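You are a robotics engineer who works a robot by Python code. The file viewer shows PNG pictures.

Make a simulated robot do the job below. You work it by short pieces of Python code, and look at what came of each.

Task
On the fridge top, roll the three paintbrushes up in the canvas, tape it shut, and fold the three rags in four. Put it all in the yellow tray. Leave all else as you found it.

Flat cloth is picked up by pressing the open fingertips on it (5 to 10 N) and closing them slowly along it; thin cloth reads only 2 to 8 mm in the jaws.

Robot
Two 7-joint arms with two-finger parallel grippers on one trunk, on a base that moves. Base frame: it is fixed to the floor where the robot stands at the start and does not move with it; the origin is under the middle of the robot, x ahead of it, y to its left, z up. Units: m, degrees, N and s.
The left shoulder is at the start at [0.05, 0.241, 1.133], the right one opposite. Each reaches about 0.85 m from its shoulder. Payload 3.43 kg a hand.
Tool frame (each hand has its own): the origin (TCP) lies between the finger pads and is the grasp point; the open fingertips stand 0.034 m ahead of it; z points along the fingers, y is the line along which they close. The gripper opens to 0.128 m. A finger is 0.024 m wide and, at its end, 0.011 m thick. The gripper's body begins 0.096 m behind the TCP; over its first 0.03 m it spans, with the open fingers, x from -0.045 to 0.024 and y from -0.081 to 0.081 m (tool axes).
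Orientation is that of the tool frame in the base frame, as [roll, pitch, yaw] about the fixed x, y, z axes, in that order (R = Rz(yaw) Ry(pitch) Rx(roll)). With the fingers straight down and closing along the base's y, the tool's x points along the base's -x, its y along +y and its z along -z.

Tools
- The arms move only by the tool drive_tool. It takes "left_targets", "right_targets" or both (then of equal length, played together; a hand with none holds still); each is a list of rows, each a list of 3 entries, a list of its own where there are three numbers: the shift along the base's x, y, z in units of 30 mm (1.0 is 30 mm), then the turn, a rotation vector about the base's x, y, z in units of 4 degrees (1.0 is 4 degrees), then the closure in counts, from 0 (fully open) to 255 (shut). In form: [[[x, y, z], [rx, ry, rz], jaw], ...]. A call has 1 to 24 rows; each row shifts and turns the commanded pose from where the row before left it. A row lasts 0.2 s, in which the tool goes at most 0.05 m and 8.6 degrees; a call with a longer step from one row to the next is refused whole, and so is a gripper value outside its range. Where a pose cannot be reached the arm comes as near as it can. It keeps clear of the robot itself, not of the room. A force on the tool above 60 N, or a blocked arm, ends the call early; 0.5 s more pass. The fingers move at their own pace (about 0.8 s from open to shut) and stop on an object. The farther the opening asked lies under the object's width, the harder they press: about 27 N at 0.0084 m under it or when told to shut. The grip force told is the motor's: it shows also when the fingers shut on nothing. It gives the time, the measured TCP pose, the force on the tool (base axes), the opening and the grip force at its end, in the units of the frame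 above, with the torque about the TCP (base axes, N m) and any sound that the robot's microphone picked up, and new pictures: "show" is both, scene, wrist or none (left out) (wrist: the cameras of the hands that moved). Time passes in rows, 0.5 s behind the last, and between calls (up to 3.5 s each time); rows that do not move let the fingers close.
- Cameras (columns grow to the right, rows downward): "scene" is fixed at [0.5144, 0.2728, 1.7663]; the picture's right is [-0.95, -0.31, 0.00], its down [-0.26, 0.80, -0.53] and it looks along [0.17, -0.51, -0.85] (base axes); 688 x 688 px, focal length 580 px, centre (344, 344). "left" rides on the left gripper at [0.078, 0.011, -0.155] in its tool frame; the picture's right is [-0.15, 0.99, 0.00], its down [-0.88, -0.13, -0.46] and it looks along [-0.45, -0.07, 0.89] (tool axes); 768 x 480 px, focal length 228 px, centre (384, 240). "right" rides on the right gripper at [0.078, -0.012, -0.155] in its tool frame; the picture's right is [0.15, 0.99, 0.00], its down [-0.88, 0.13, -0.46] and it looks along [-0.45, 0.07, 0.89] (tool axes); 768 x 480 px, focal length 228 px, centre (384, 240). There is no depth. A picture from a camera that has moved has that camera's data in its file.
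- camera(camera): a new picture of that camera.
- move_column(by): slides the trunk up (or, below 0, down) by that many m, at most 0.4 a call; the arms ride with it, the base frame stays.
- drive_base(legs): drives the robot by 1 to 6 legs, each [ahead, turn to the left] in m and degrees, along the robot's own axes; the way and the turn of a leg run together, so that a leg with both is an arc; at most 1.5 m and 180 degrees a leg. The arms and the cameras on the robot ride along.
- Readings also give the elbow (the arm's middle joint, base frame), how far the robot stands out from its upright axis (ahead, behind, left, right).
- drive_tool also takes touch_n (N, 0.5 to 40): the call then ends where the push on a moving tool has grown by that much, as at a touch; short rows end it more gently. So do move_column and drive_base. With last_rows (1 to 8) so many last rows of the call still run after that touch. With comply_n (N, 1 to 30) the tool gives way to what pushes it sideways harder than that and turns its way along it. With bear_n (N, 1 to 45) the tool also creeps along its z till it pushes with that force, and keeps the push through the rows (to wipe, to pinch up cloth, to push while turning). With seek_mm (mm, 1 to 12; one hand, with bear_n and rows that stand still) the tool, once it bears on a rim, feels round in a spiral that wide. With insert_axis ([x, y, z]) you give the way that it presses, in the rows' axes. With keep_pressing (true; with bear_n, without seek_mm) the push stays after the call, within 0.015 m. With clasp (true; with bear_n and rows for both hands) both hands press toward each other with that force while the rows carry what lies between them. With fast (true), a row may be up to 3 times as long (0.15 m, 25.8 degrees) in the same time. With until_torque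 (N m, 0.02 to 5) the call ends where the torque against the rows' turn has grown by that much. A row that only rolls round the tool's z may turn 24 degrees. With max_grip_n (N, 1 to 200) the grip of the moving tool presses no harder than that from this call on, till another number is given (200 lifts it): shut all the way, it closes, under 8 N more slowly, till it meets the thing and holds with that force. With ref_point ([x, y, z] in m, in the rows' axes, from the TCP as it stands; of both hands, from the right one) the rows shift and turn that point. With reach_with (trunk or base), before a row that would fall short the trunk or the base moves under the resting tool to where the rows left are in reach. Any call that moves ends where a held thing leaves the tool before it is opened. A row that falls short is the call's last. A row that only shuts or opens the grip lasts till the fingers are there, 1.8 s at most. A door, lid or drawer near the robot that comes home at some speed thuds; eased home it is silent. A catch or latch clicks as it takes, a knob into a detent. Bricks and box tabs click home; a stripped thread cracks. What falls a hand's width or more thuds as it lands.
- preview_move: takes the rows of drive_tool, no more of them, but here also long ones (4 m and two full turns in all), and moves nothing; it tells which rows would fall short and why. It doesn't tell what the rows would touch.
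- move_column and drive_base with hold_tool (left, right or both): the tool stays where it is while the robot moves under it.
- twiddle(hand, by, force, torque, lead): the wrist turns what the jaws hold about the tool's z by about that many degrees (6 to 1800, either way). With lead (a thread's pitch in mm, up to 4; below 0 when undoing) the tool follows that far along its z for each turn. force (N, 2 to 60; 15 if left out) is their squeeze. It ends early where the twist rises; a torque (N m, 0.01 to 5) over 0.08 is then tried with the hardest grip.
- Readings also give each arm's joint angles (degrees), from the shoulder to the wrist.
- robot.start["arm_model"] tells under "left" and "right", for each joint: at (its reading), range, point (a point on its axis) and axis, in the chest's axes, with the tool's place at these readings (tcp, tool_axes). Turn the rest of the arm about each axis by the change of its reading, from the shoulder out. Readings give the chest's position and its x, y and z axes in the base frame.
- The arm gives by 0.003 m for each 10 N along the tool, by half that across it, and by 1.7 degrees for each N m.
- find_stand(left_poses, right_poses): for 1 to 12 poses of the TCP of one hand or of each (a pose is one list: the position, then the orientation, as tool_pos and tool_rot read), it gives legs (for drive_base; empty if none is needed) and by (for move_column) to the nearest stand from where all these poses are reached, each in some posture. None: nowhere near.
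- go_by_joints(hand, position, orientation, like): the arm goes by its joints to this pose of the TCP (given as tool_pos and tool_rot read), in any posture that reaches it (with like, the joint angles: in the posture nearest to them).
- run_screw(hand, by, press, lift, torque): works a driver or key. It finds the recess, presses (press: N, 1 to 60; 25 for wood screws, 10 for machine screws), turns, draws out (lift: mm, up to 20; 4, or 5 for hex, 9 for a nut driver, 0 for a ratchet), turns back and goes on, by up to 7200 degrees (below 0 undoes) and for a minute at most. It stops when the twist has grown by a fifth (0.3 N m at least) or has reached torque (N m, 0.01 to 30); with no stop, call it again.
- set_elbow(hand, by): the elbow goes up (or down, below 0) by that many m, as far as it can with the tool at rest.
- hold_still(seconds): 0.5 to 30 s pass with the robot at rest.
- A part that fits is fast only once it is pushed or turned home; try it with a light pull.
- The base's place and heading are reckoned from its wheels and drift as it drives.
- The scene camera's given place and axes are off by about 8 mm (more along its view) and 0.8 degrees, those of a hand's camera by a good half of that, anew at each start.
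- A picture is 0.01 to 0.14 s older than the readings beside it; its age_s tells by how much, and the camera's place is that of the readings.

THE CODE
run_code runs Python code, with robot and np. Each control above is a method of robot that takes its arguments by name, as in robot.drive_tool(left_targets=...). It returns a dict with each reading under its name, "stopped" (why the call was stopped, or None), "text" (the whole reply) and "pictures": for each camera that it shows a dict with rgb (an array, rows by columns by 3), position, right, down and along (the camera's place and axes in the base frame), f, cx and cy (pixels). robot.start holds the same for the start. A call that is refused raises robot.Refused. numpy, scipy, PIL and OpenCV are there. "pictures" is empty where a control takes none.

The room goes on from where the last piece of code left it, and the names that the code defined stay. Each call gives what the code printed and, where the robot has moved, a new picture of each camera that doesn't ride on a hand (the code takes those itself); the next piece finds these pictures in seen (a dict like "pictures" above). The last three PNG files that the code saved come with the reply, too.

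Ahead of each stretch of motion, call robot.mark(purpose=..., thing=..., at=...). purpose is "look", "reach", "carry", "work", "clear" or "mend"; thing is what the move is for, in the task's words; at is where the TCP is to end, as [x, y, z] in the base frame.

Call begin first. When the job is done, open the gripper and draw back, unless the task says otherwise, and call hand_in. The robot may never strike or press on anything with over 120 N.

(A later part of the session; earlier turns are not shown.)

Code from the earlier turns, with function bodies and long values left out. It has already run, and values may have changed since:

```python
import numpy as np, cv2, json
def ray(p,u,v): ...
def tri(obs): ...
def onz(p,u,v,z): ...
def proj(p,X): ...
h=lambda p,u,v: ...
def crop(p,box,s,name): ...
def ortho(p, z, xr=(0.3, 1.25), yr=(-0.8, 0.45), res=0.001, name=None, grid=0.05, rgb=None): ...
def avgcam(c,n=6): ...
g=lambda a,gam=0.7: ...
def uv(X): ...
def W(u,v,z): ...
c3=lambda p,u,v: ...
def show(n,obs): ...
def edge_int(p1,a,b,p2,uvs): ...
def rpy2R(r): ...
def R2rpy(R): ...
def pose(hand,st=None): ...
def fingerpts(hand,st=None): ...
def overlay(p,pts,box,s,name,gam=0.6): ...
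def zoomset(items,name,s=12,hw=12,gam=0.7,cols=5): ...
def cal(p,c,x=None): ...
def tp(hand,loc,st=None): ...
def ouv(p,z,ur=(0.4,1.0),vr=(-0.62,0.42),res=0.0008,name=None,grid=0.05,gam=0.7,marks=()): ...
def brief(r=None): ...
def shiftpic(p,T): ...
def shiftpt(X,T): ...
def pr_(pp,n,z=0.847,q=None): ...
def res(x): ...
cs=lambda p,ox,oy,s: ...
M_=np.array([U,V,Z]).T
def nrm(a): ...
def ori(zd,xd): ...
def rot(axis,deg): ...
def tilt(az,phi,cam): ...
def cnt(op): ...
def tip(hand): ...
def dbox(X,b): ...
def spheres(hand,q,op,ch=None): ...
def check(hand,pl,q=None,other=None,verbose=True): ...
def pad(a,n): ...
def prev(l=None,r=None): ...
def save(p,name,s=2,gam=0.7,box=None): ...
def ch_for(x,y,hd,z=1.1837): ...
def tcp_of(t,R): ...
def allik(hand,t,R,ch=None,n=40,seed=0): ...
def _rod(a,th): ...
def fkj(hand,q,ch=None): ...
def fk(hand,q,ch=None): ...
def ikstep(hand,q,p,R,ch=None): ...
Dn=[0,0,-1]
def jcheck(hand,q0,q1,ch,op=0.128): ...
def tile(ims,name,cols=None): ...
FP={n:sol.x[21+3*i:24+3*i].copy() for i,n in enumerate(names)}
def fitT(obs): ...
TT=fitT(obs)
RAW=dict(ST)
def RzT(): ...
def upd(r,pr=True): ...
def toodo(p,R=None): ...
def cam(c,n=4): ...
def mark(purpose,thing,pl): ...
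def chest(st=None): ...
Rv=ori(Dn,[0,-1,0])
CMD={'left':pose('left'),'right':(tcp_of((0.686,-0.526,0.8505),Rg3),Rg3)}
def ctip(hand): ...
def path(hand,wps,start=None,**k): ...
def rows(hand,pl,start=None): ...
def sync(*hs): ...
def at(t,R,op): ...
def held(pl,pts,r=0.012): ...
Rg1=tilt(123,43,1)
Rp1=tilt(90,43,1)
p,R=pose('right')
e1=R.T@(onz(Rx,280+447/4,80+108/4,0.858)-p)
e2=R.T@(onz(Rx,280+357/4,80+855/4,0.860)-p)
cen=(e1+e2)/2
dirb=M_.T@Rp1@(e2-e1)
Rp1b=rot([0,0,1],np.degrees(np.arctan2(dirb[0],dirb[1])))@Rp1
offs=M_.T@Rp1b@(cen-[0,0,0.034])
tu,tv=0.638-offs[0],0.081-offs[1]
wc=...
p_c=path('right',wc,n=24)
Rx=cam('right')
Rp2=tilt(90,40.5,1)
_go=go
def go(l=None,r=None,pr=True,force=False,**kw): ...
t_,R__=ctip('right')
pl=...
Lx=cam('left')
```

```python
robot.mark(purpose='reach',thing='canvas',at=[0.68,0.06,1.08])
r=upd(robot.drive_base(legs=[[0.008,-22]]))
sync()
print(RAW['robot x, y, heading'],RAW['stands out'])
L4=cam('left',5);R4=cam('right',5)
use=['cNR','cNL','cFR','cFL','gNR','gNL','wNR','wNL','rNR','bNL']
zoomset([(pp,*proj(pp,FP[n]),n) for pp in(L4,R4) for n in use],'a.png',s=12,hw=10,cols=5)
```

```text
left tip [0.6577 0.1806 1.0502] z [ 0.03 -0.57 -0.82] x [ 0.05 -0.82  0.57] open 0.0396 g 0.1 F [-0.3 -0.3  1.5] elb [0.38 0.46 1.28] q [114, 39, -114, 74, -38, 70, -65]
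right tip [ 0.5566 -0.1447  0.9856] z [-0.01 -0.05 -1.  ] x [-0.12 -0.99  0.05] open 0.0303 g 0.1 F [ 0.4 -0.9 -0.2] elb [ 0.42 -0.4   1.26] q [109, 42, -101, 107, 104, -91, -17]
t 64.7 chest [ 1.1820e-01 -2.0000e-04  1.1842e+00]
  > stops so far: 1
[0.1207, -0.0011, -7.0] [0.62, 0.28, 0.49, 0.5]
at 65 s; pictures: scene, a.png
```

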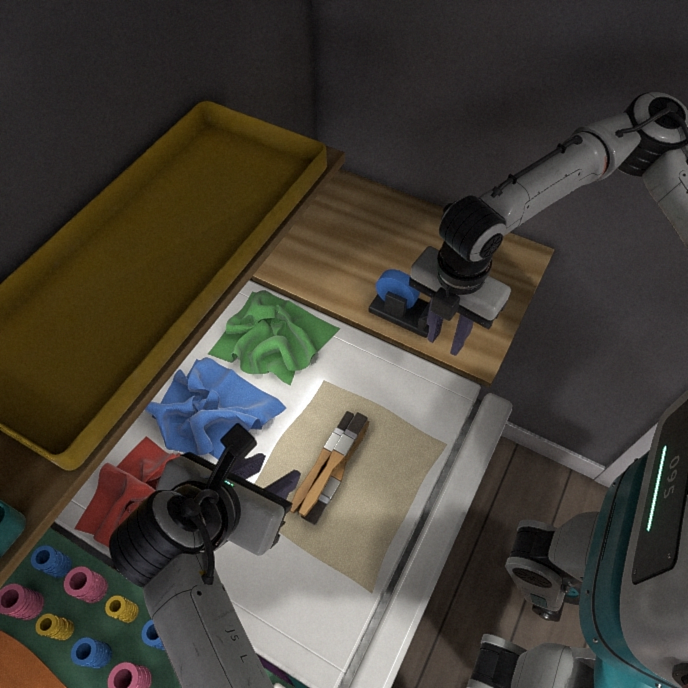

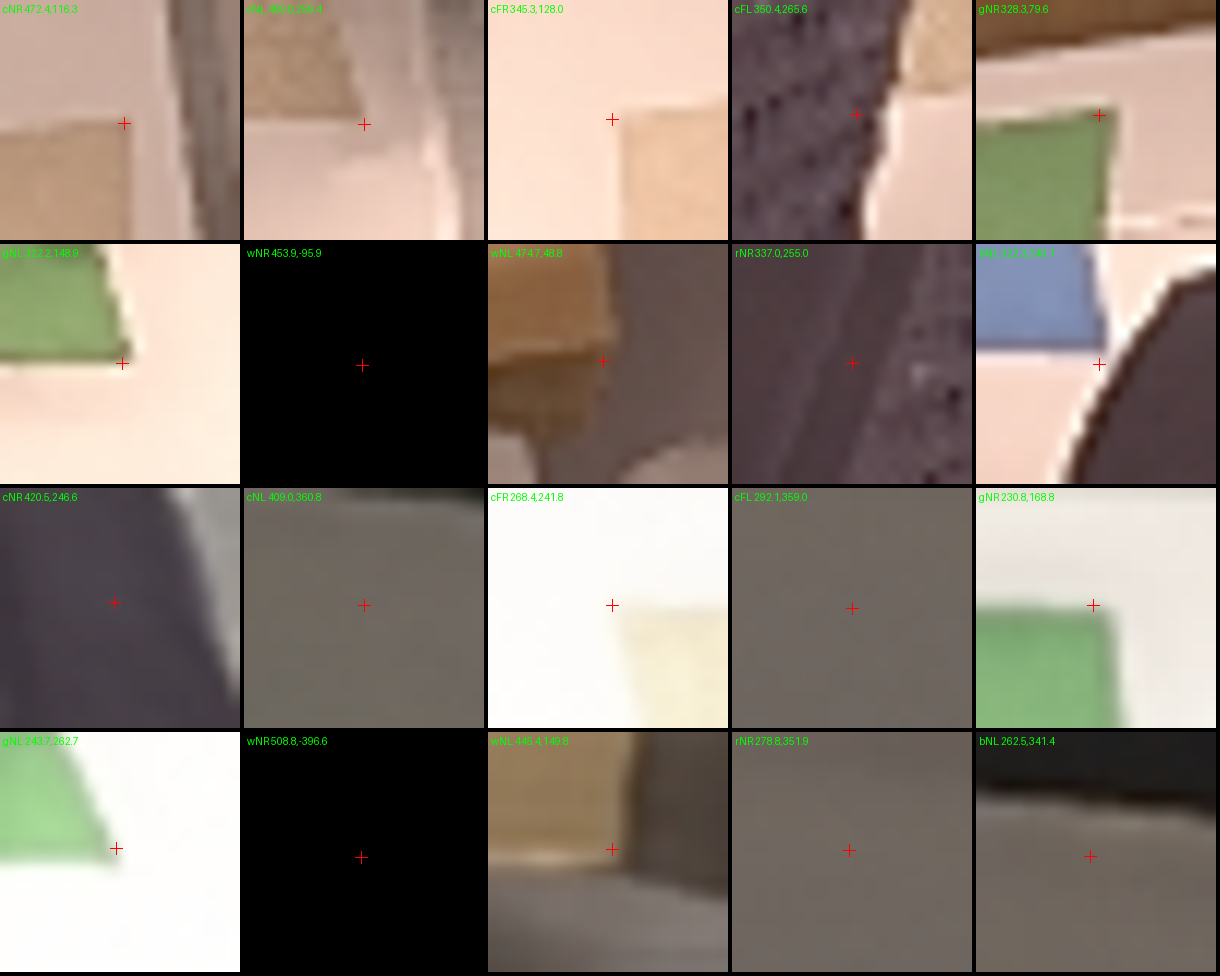

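```python
obs=[(L4,n,d) for n,d in dict(cNR=(.5,-.4),cNL=(0,-.4),cFR=(.6,-.2),gNR=(1.4,-.7),gNL=(.9,-.2),wNL=(1,-1.7),bNL=(.7,-1.1)).items()]+[(R4,n,d) for n,d in dict(cFR=(.3,.2),gNR=(1.3,.2),gNL=(.2,1.2),wNL=(.8,1.1)).items()]
dT=fitT(obs)
TT=np.r_[shiftpt(np.r_[TT[:2],0],dT)[:2],TT[2]+dT[2]];print(TT)
upd({},pr=False);sync()
RLv=ori(Dn,[0,1,0])
tl=(0.7105,0.165,0.868);tr=(0.708,0.0,0.868)
pll=path('left',[((0.665,0.20,1.02),rot([0,0,1],50)@tilt(93,24,1),0.027),((0.675,0.20,0.96),rot([0,0,1],120)@tilt(90,8,1)),((0.70,0.175,0.895),rot([0,0,1],-8)@RLv),(tl,RLv)],n=24)
prr=path('right',[((0.63,-0.08,0.965),Rv,0.027),((0.70,-0.01,0.895),Rv),(tr,Rv)],n=24)
ql=check('left',pll);qr=check('right',prr);prev(pll,prr)
def mutual(pll,prr,ql,qr):
    n=max(len(ql),len(qr));best=(9,)
    for k in range(n):
        a=spheres('left',ql[min(k,len(ql)-1)],pll[min(k,len(pll)-1)][2]);b=spheres('right',qr[min(k,len(qr)-1)],prr[min(k,len(prr)-1)][2])
        for x in a:
            for y in b:
                d=np.linalg.norm(x[1]-y[1])-x[2]-y[2]
                if d<best[0]:best=(round(float(d),3),x[0],y[0],k)
    print('   mutual',best)
mutual(pll,prr,ql,qr)
```

```text
T [ 0.00098507 -0.00111695  0.00159419] rms 0.6308823054977197
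[-0.0016309  -0.00074782 -0.00046462]
left 24 rows err 0.0002 q_end [105, 2, -141, 51, -42, 65, 117] elb [0.46 0.28 1.25] wrist [0.71 0.16 1.14]
   near: {'shelf': (0.031, 'wrist', 23), 'traywall': (0.046, 'wrist', 23), 'rags': (0.032, 'fing', 23)}
right 24 rows err 0.0002 q_end [90, 5, -102, 49, 98, -81, -43] elb [ 0.49 -0.2   1.18] wrist [0.71 0.   1.14]
   near: {'shelf': (0.034, 'wrist', 23), 'traywall': (0.048, 'wrist', 23), 'rags': (0.033, 'fing', 23)}
preview: every row is in reach
   mutual (0.045, 'wrist', 'wrist', 23)
at 65 s; pictures: scene
```

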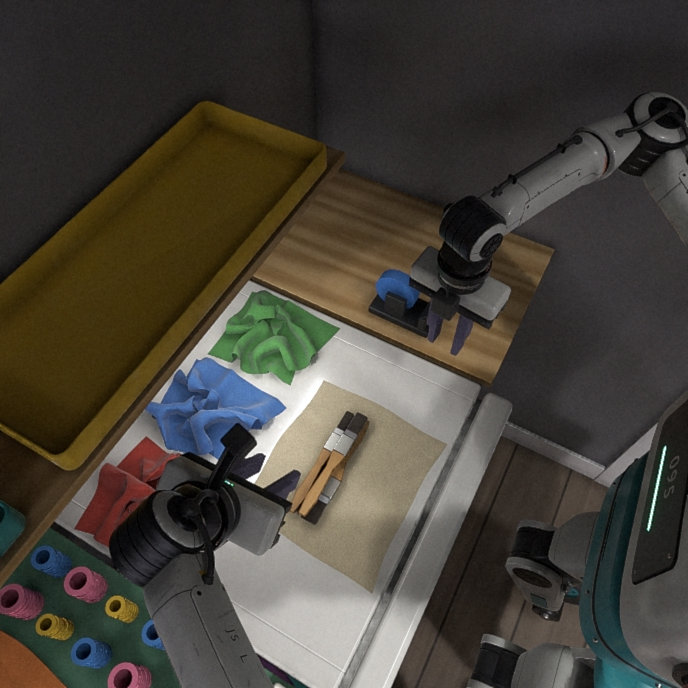

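```python
mark('reach','canvas',prr);r=go(l=pll,r=prr)
Lx=cam('left');Rx=cam('right');Sx=cam('scene')
save(Lx,'a.png');save(Rx,'b.png')
tile([ouv(Lx,0.851,ur=(0.6,0.8),vr=(0.08,0.26),res=0.0003,grid=0.01,gam=0.8),ouv(Rx,0.851,ur=(0.6,0.8),vr=(-0.09,0.09),res=0.0003,grid=0.01,gam=0.8)],'c.png')
```

```text
left tip [0.7101 0.1641 0.8676] z [-0.01  0.   -1.  ] x [-0.  1.  0.] open 0.0276 g 0.0 F [-1.  -0.5  1.4] elb [0.46 0.3  1.22] q [100, 7, -126, 51, -59, 72, 122]
right tip [ 7.077e-01 -7.000e-04  8.680e-01] z [-0.   -0.01 -1.  ] x [-0.01 -1.    0.01] open 0.0273 g 0.0 F [ 0.1 -0.1  2.4] elb [ 0.49 -0.2   1.18] q [91, 4, -103, 49, 99, -81, -43]
t 70.0 chest [ 0.1192 -0.0013  1.1815]
  > left joints allow a turn about the tool's z of: [290.0, -50.0]
  > right joints allow a turn about the tool's z of: [220.0, -130.0]
  > stops so far: 1
at 70 s; pictures: scene, a.png, b.png, c.png
```

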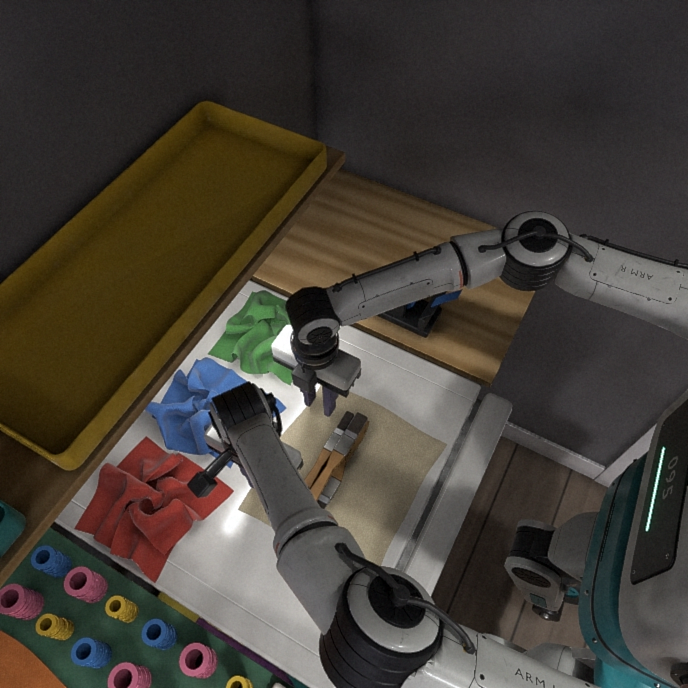

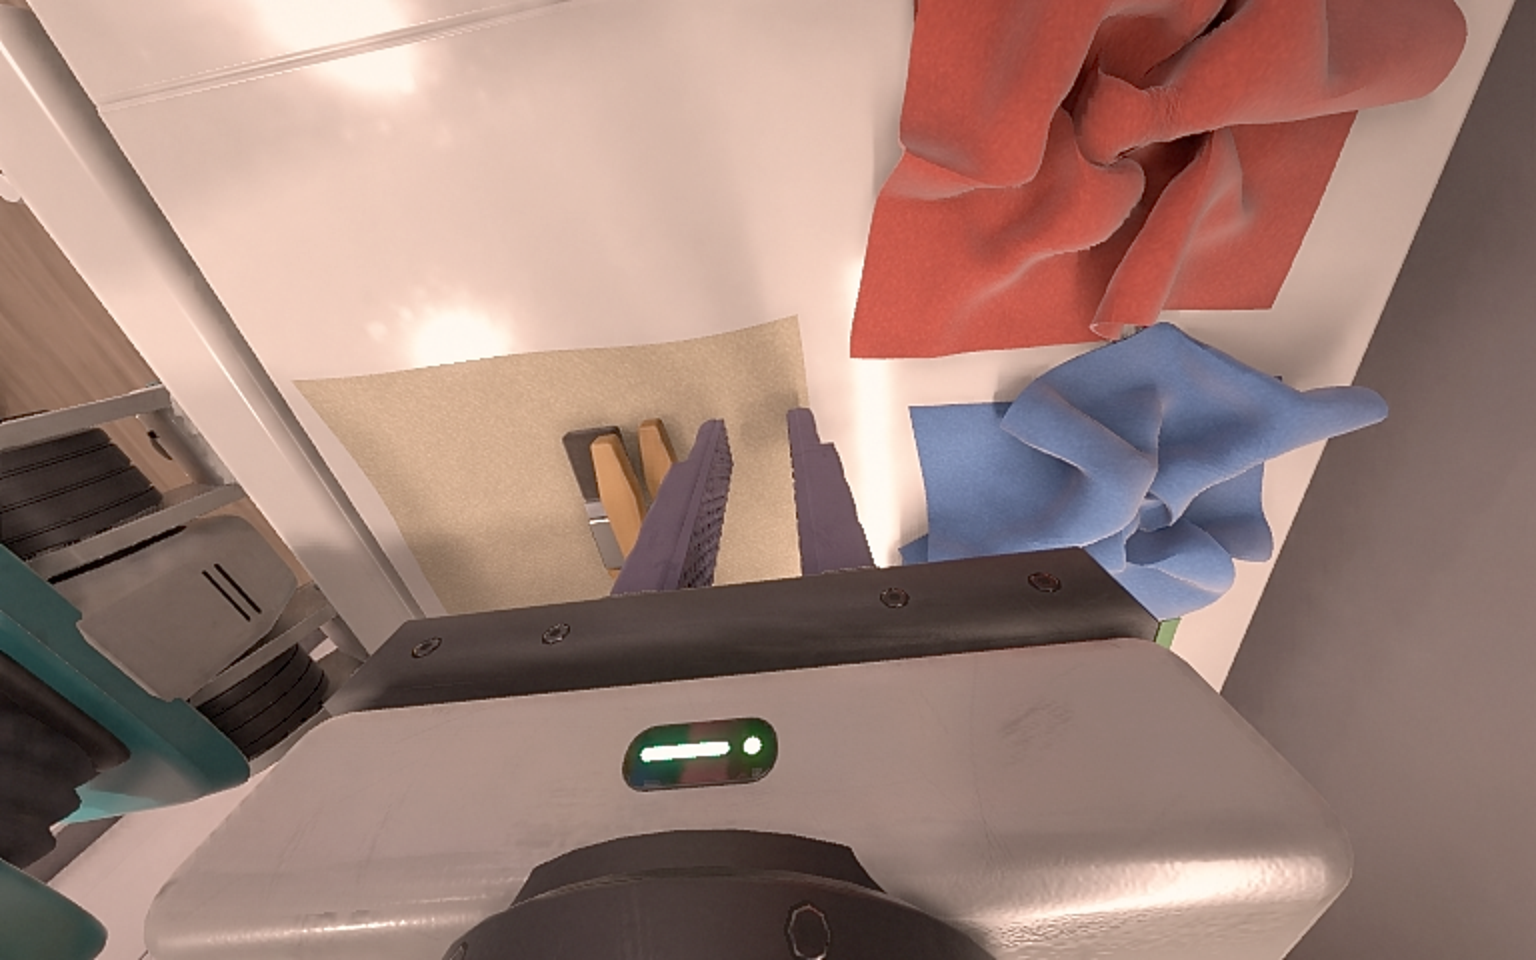

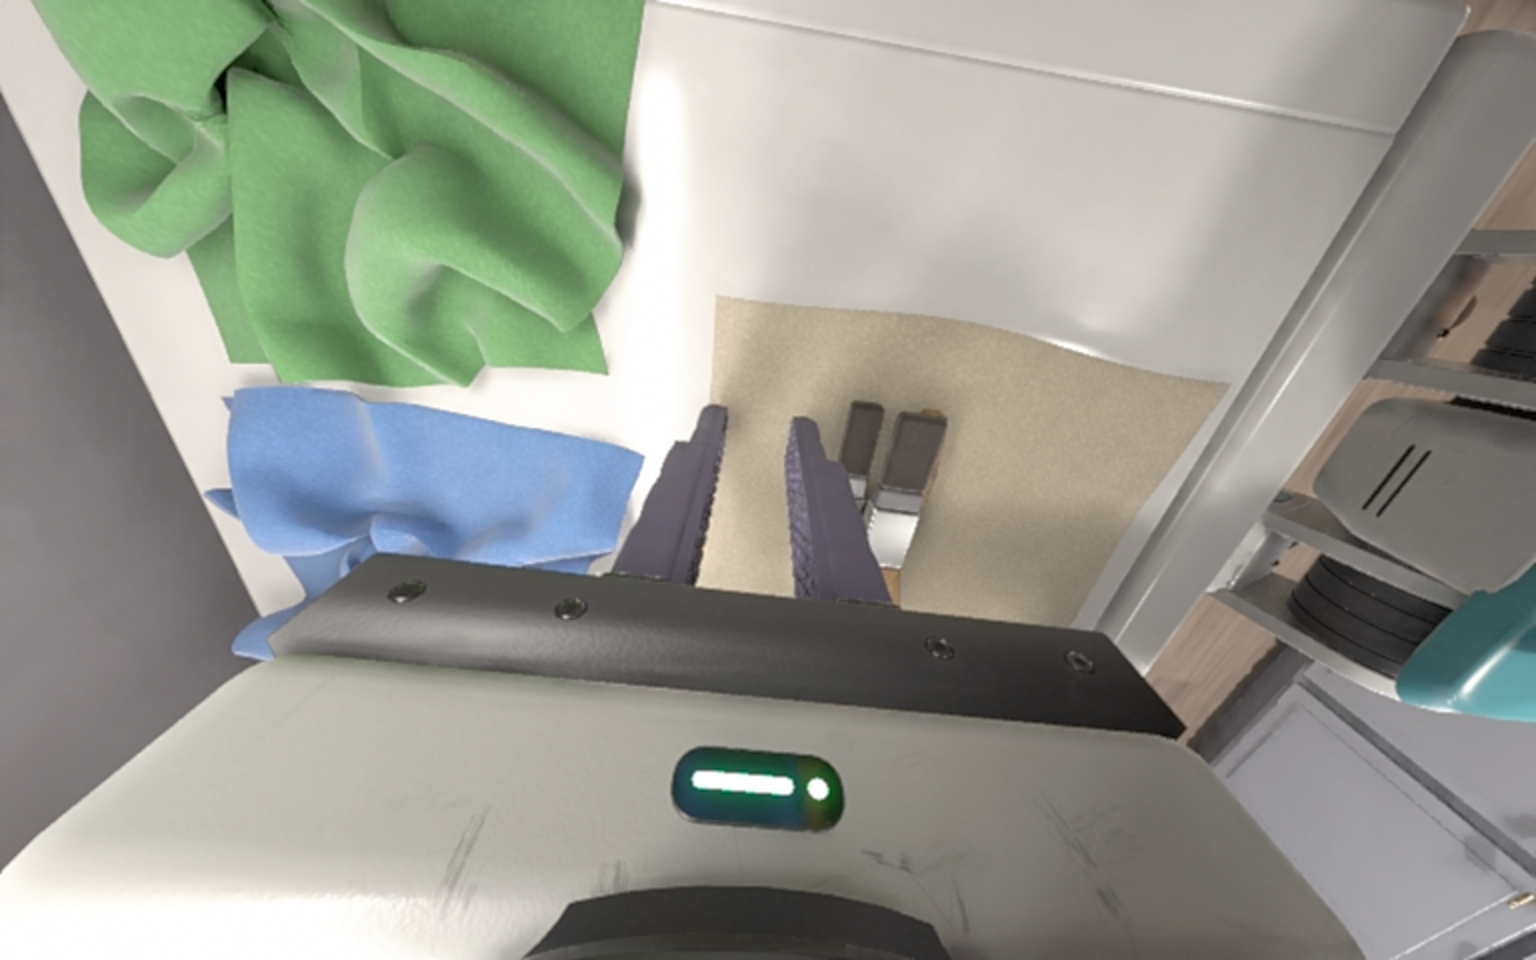

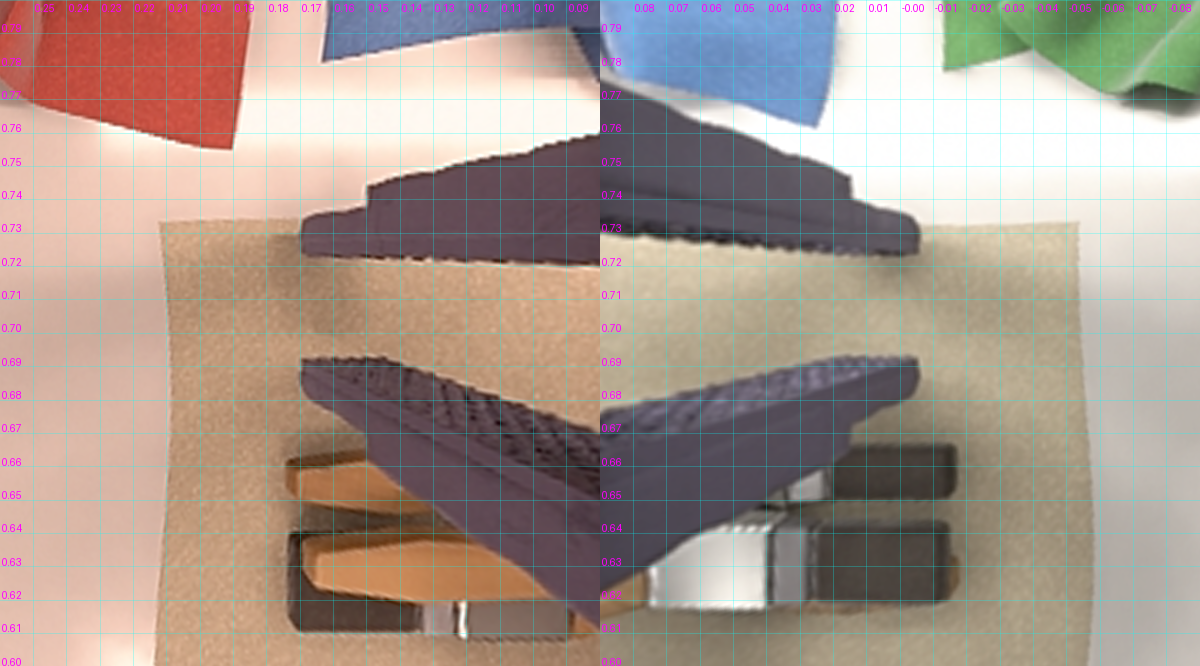

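```python
tl=(0.713,0.165,0.853);tr=(0.7115,0.0,0.853)
pll=path('left',[(tl,RLv)],n=3,ease=False);prr=path('right',[(tr,Rv)],n=3,ease=False)
mark('reach','canvas',prr);r=go(l=pll,r=prr,pr=False)
ops=[0.027]*5+[0.023,0.019,0.015,0.012,0.0,0.0,0.0]
r=go(l=[at(tl,RLv,o_) for o_ in ops],r=[at(tr,Rv,o_) for o_ in ops],bear_n=7)
Lx=cam('left');Rx=cam('right')
save(Lx,'a.png',s=5,box=(250,110,500,310));save(Rx,'b.png',s=5,box=(270,110,520,310))
```

```text
left tip [0.7133 0.1638 0.8509] z [ 0. -0. -1.] x [-0.  1. -0.] open 0.0018 g 27.0 F [-1.5 -0.3  7.6] elb [0.46 0.3  1.21] q [98, 6, -126, 49, -60, 70, 122]
right tip [ 7.111e-01 -2.000e-04  8.513e-01] z [ 0. -0. -1.] x [-0. -1.  0.] open 0.004 g 6.2 F [-1.  -0.6  6.8] elb [ 0.49 -0.2   1.17] q [89, 3, -103, 46, 98, -80, -44]
t 78.7 chest [ 0.1181 -0.0014  1.1815]
  > left joints allow a turn about the tool's z of: [290.0, -50.0]
  > right joints allow a turn about the tool's z of: [220.0, -120.0]
  > stops so far: 1
at 79 s; pictures: scene, a.png, b.png
```

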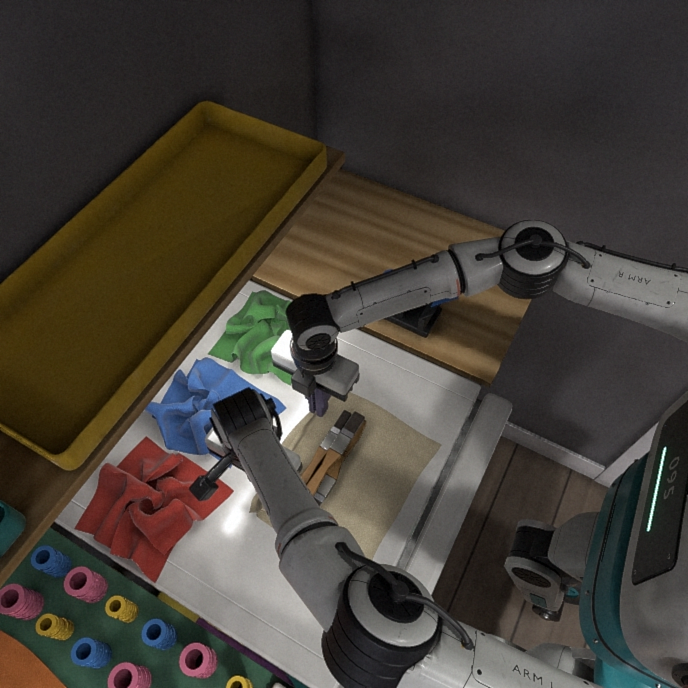

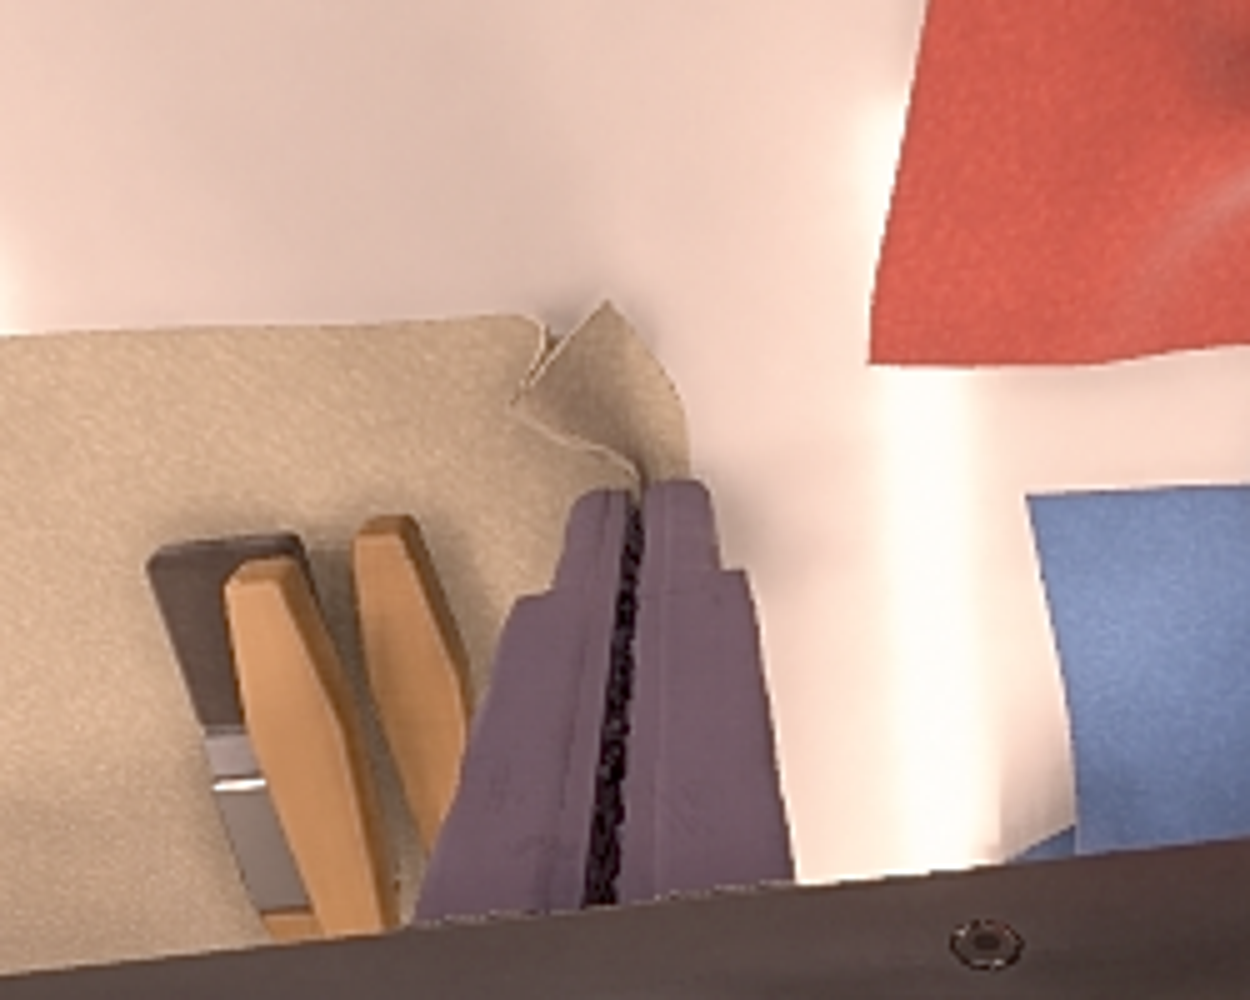

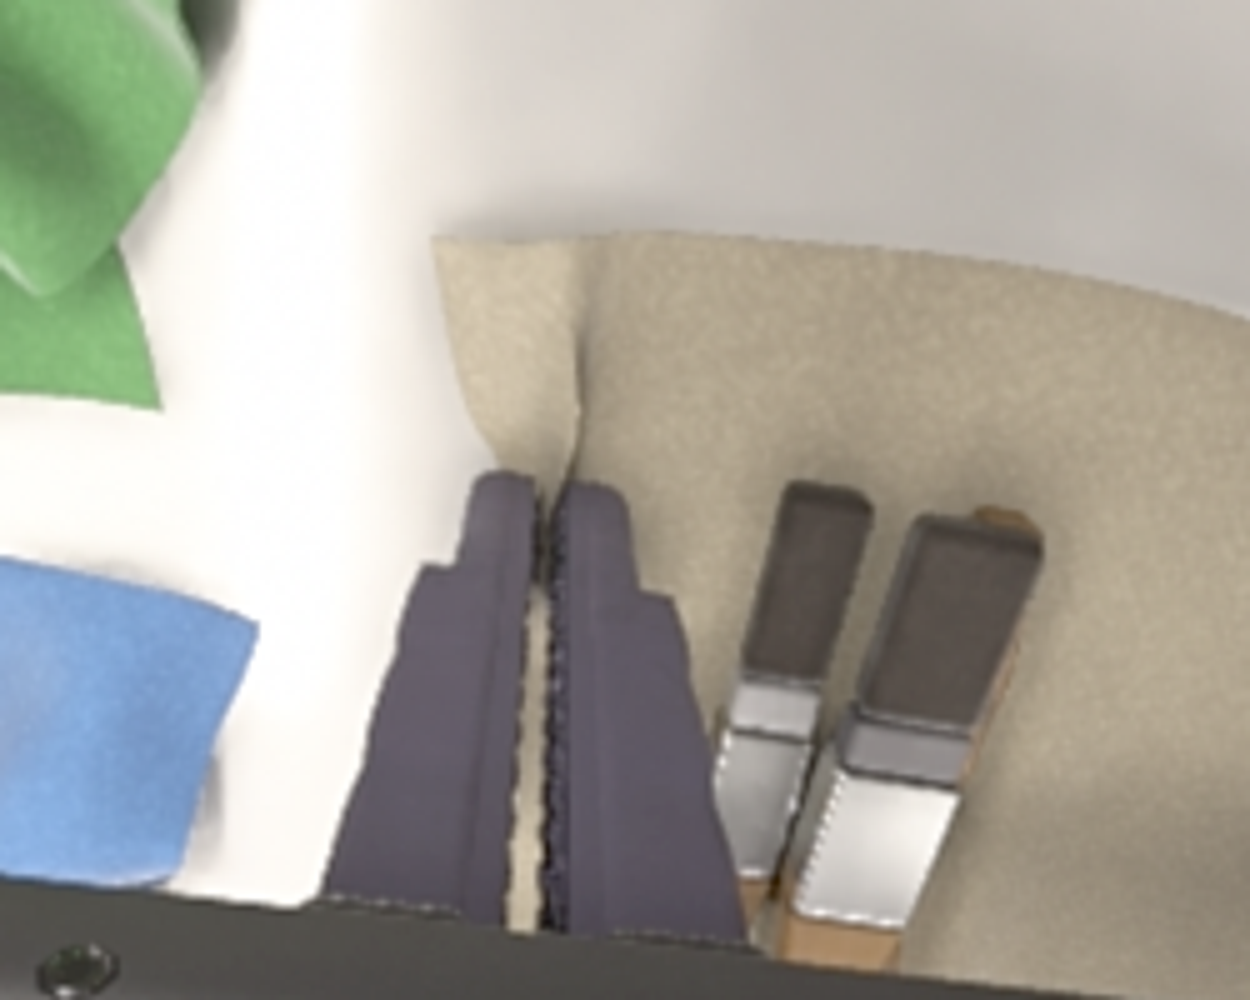

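```python
tile([ouv(Lx,0.862,ur=(0.6,0.76),vr=(0.08,0.26),res=0.0003,grid=0.01,gam=0.8),ouv(Rx,0.862,ur=(0.6,0.76),vr=(-0.09,0.09),res=0.0003,grid=0.01,gam=0.8)],'c.png')
def th(R,deg): return rot([0,1,0],-deg)@R      # wrist toward the robot for deg>0
def both(wps,vl,vr,**k):
    return (path('left',[((u_,vl,z_),th(RLv,t_),o_) for u_,z_,t_,o_ in wps],**k),path('right',[((u_,vr,z_),th(Rv,t_),o_) for u_,z_,t_,o_ in wps],**k))
pll,prr=both([(0.712,0.854,0,0),(0.706,0.871,3,0),(0.690,0.886,10,0),(0.672,0.891,18,0)],0.165,0.0,n=10)
pll=[at(ctip('left')[0],RLv,0)]+pll;prr=[at(ctip('right')[0],Rv,0)]+prr
mark('work','canvas',prr);r=go(l=pll,r=prr)
Lx=cam('left');Rx=cam('right')
save(Lx,'a.png',s=5,box=(250,110,500,310));save(Rx,'b.png',s=5,box=(270,110,520,310))
```

```text
left tip [0.6721 0.1652 0.8874] z [ 0.3  -0.   -0.95] x [0.01 1.   0.  ] open 0.0016 g 27.2 F [-0.1 -0.5  0.1] elb [0.43 0.37 1.28] q [112, 21, -128, 93, -86, 52, 156]
right tip [ 6.723e-01 -8.000e-04  8.871e-01] z [ 0.3   0.   -0.95] x [-0. -1. -0.] open 0.0016 g 27.5 F [-0.2  1.   0.8] elb [ 0.48 -0.27  1.22] q [99, 17, -109, 89, 81, -70, -12]
t 81.4 chest [ 0.1193 -0.0015  1.1836]
  > left joints allow a turn about the tool's z of: [320.0, -20.0]
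  > right joints allow a turn about the tool's z of: [190.0, -160.0]
  > stops so far: 1
at 82 s; pictures: scene, c.png, a.png, b.png
```

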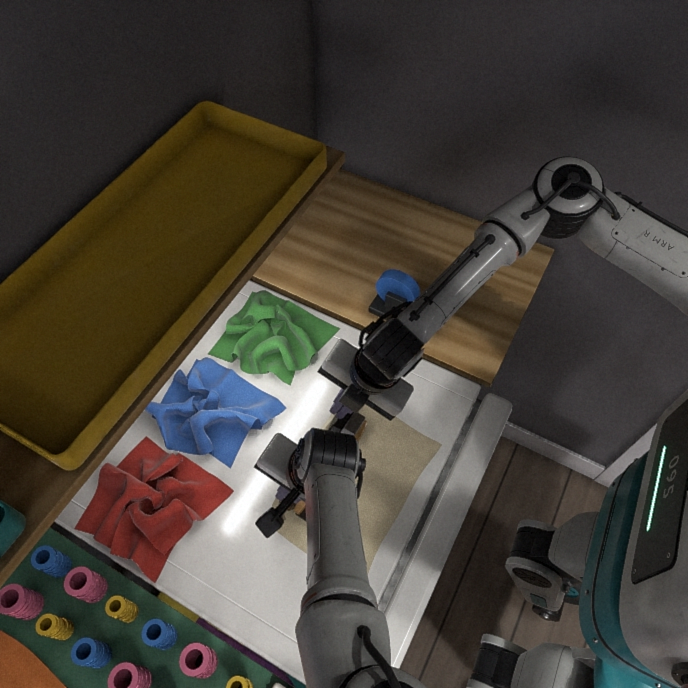

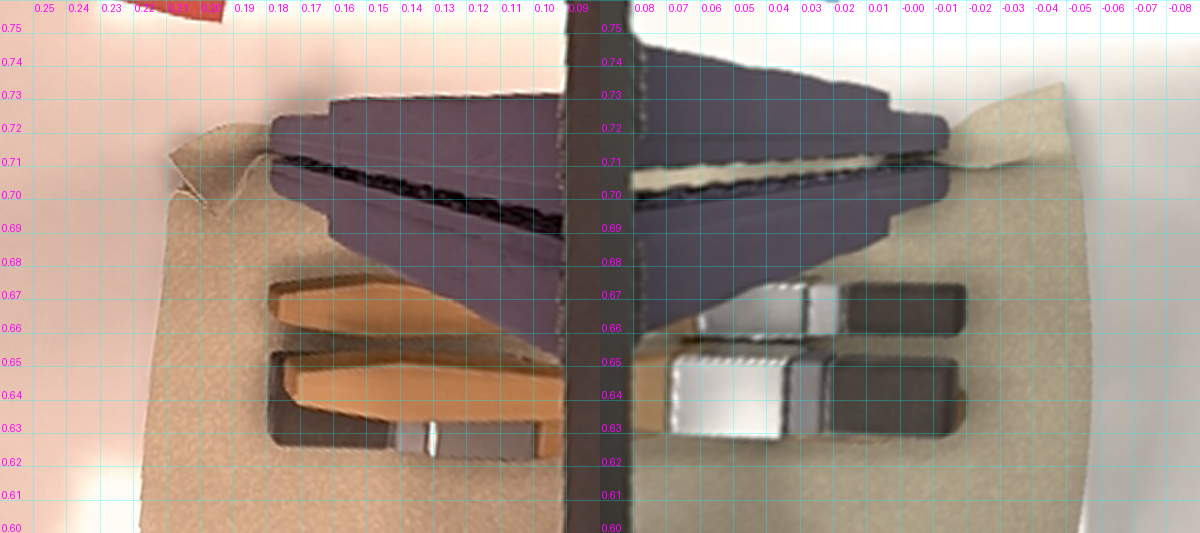

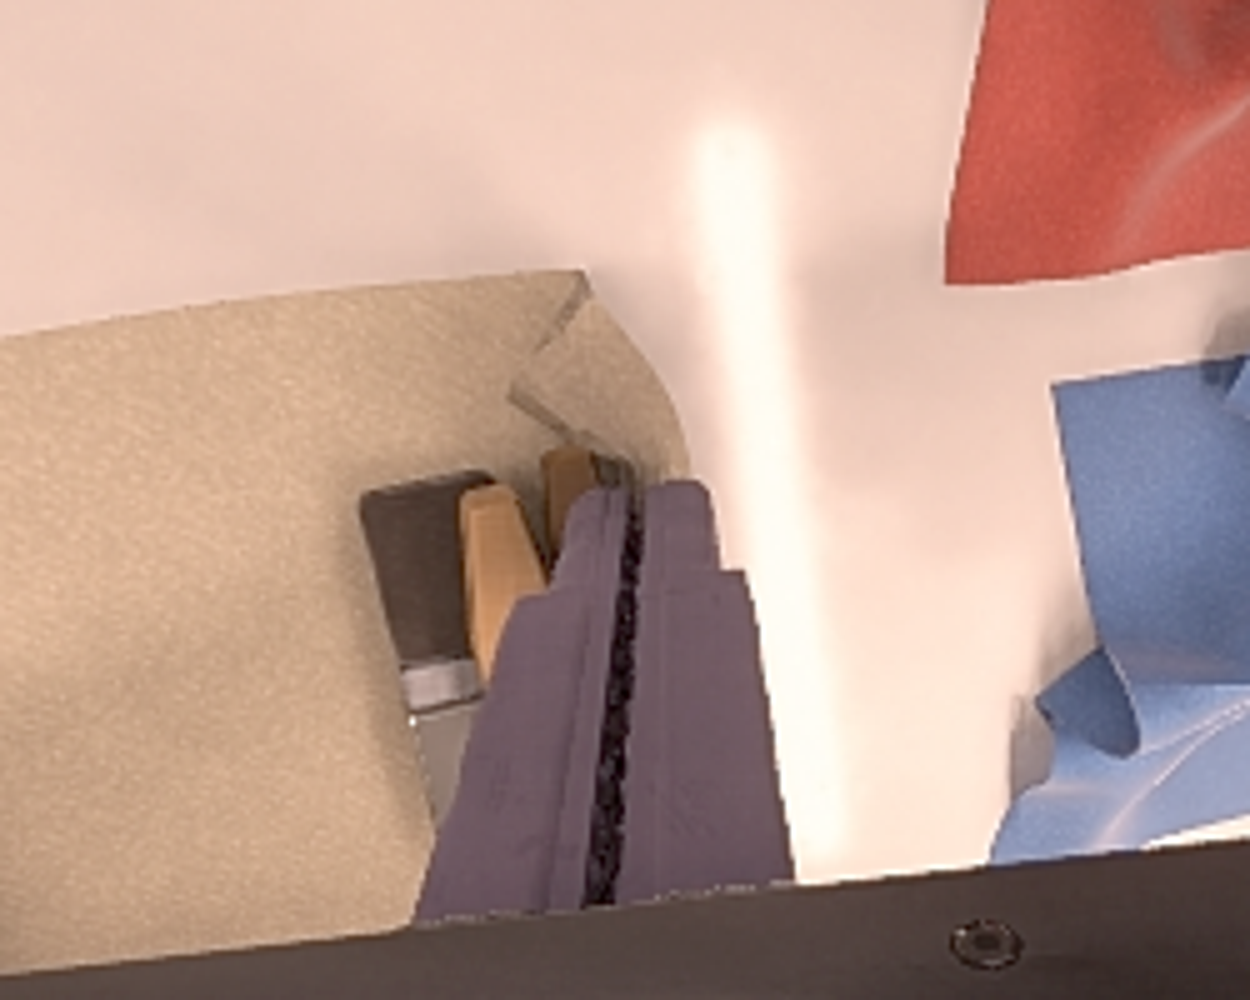

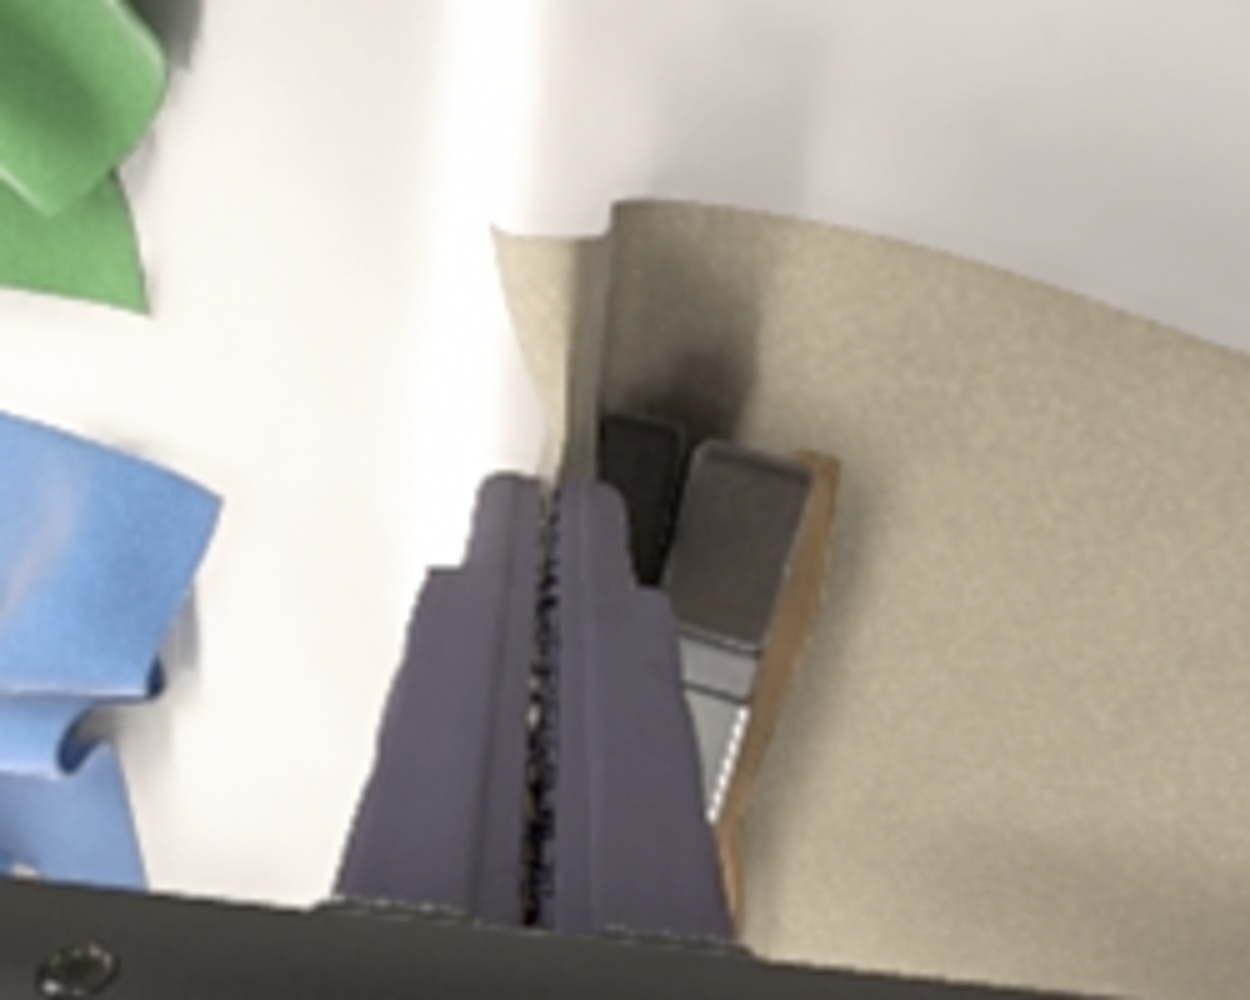

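```python
sync()
pll,prr=both([(0.652,0.887,23,0),(0.635,0.884,28,0),(0.622,0.880,30,0)],0.165,0.0,n=8)
check('left',pll);check('right',prr)
mark('work','canvas',prr);r=go(l=pll,r=prr)
Lx=cam('left');Rx=cam('right')
save(Lx,'a.png',s=5,box=(250,110,500,310));save(Rx,'b.png',s=5,box=(270,110,520,310))
save(cam('scene',6),'c.png',s=5,box=(240,370,480,610))
```

```text
left 8 rows err 0.0002 q_end [84, 37, -96, 117, -129, 78, 172] elb [0.4  0.45 1.15] wrist [0.49 0.16 1.11]
   near: {}
right 8 rows err 0.0001 q_end [100, 18, -114, 110, 61, -72, 14] elb [ 0.48 -0.28  1.23] wrist [ 0.49 -0.    1.11]
   near: {}
left tip [0.6217 0.1654 0.8807] z [ 0.5   0.   -0.87] x [-0.01  1.    0.  ] open 0.0016 g 26.3 F [-0.2 -0.1  0.2] elb [0.4  0.45 1.15] q [84, 37, -97, 117, -129, 78, 173]
right tip [6.217e-01 1.000e-04 8.804e-01] z [ 0.5  -0.   -0.86] x [ 0. -1.  0.] open 0.0016 g 27.3 F [-1.1 -1.2  2.9] elb [ 0.48 -0.28  1.23] q [100, 18, -114, 110, 61, -72, 15]
t 83.6 chest [ 0.1194 -0.0015  1.1842]
  > left joints allow a turn about the tool's z of: [360.0, -40.0]
  > right joints allow a turn about the tool's z of: [230.0, -200.0]
  > stops so far: 1
at 84 s; pictures: scene, a.png, b.png, c.png
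```

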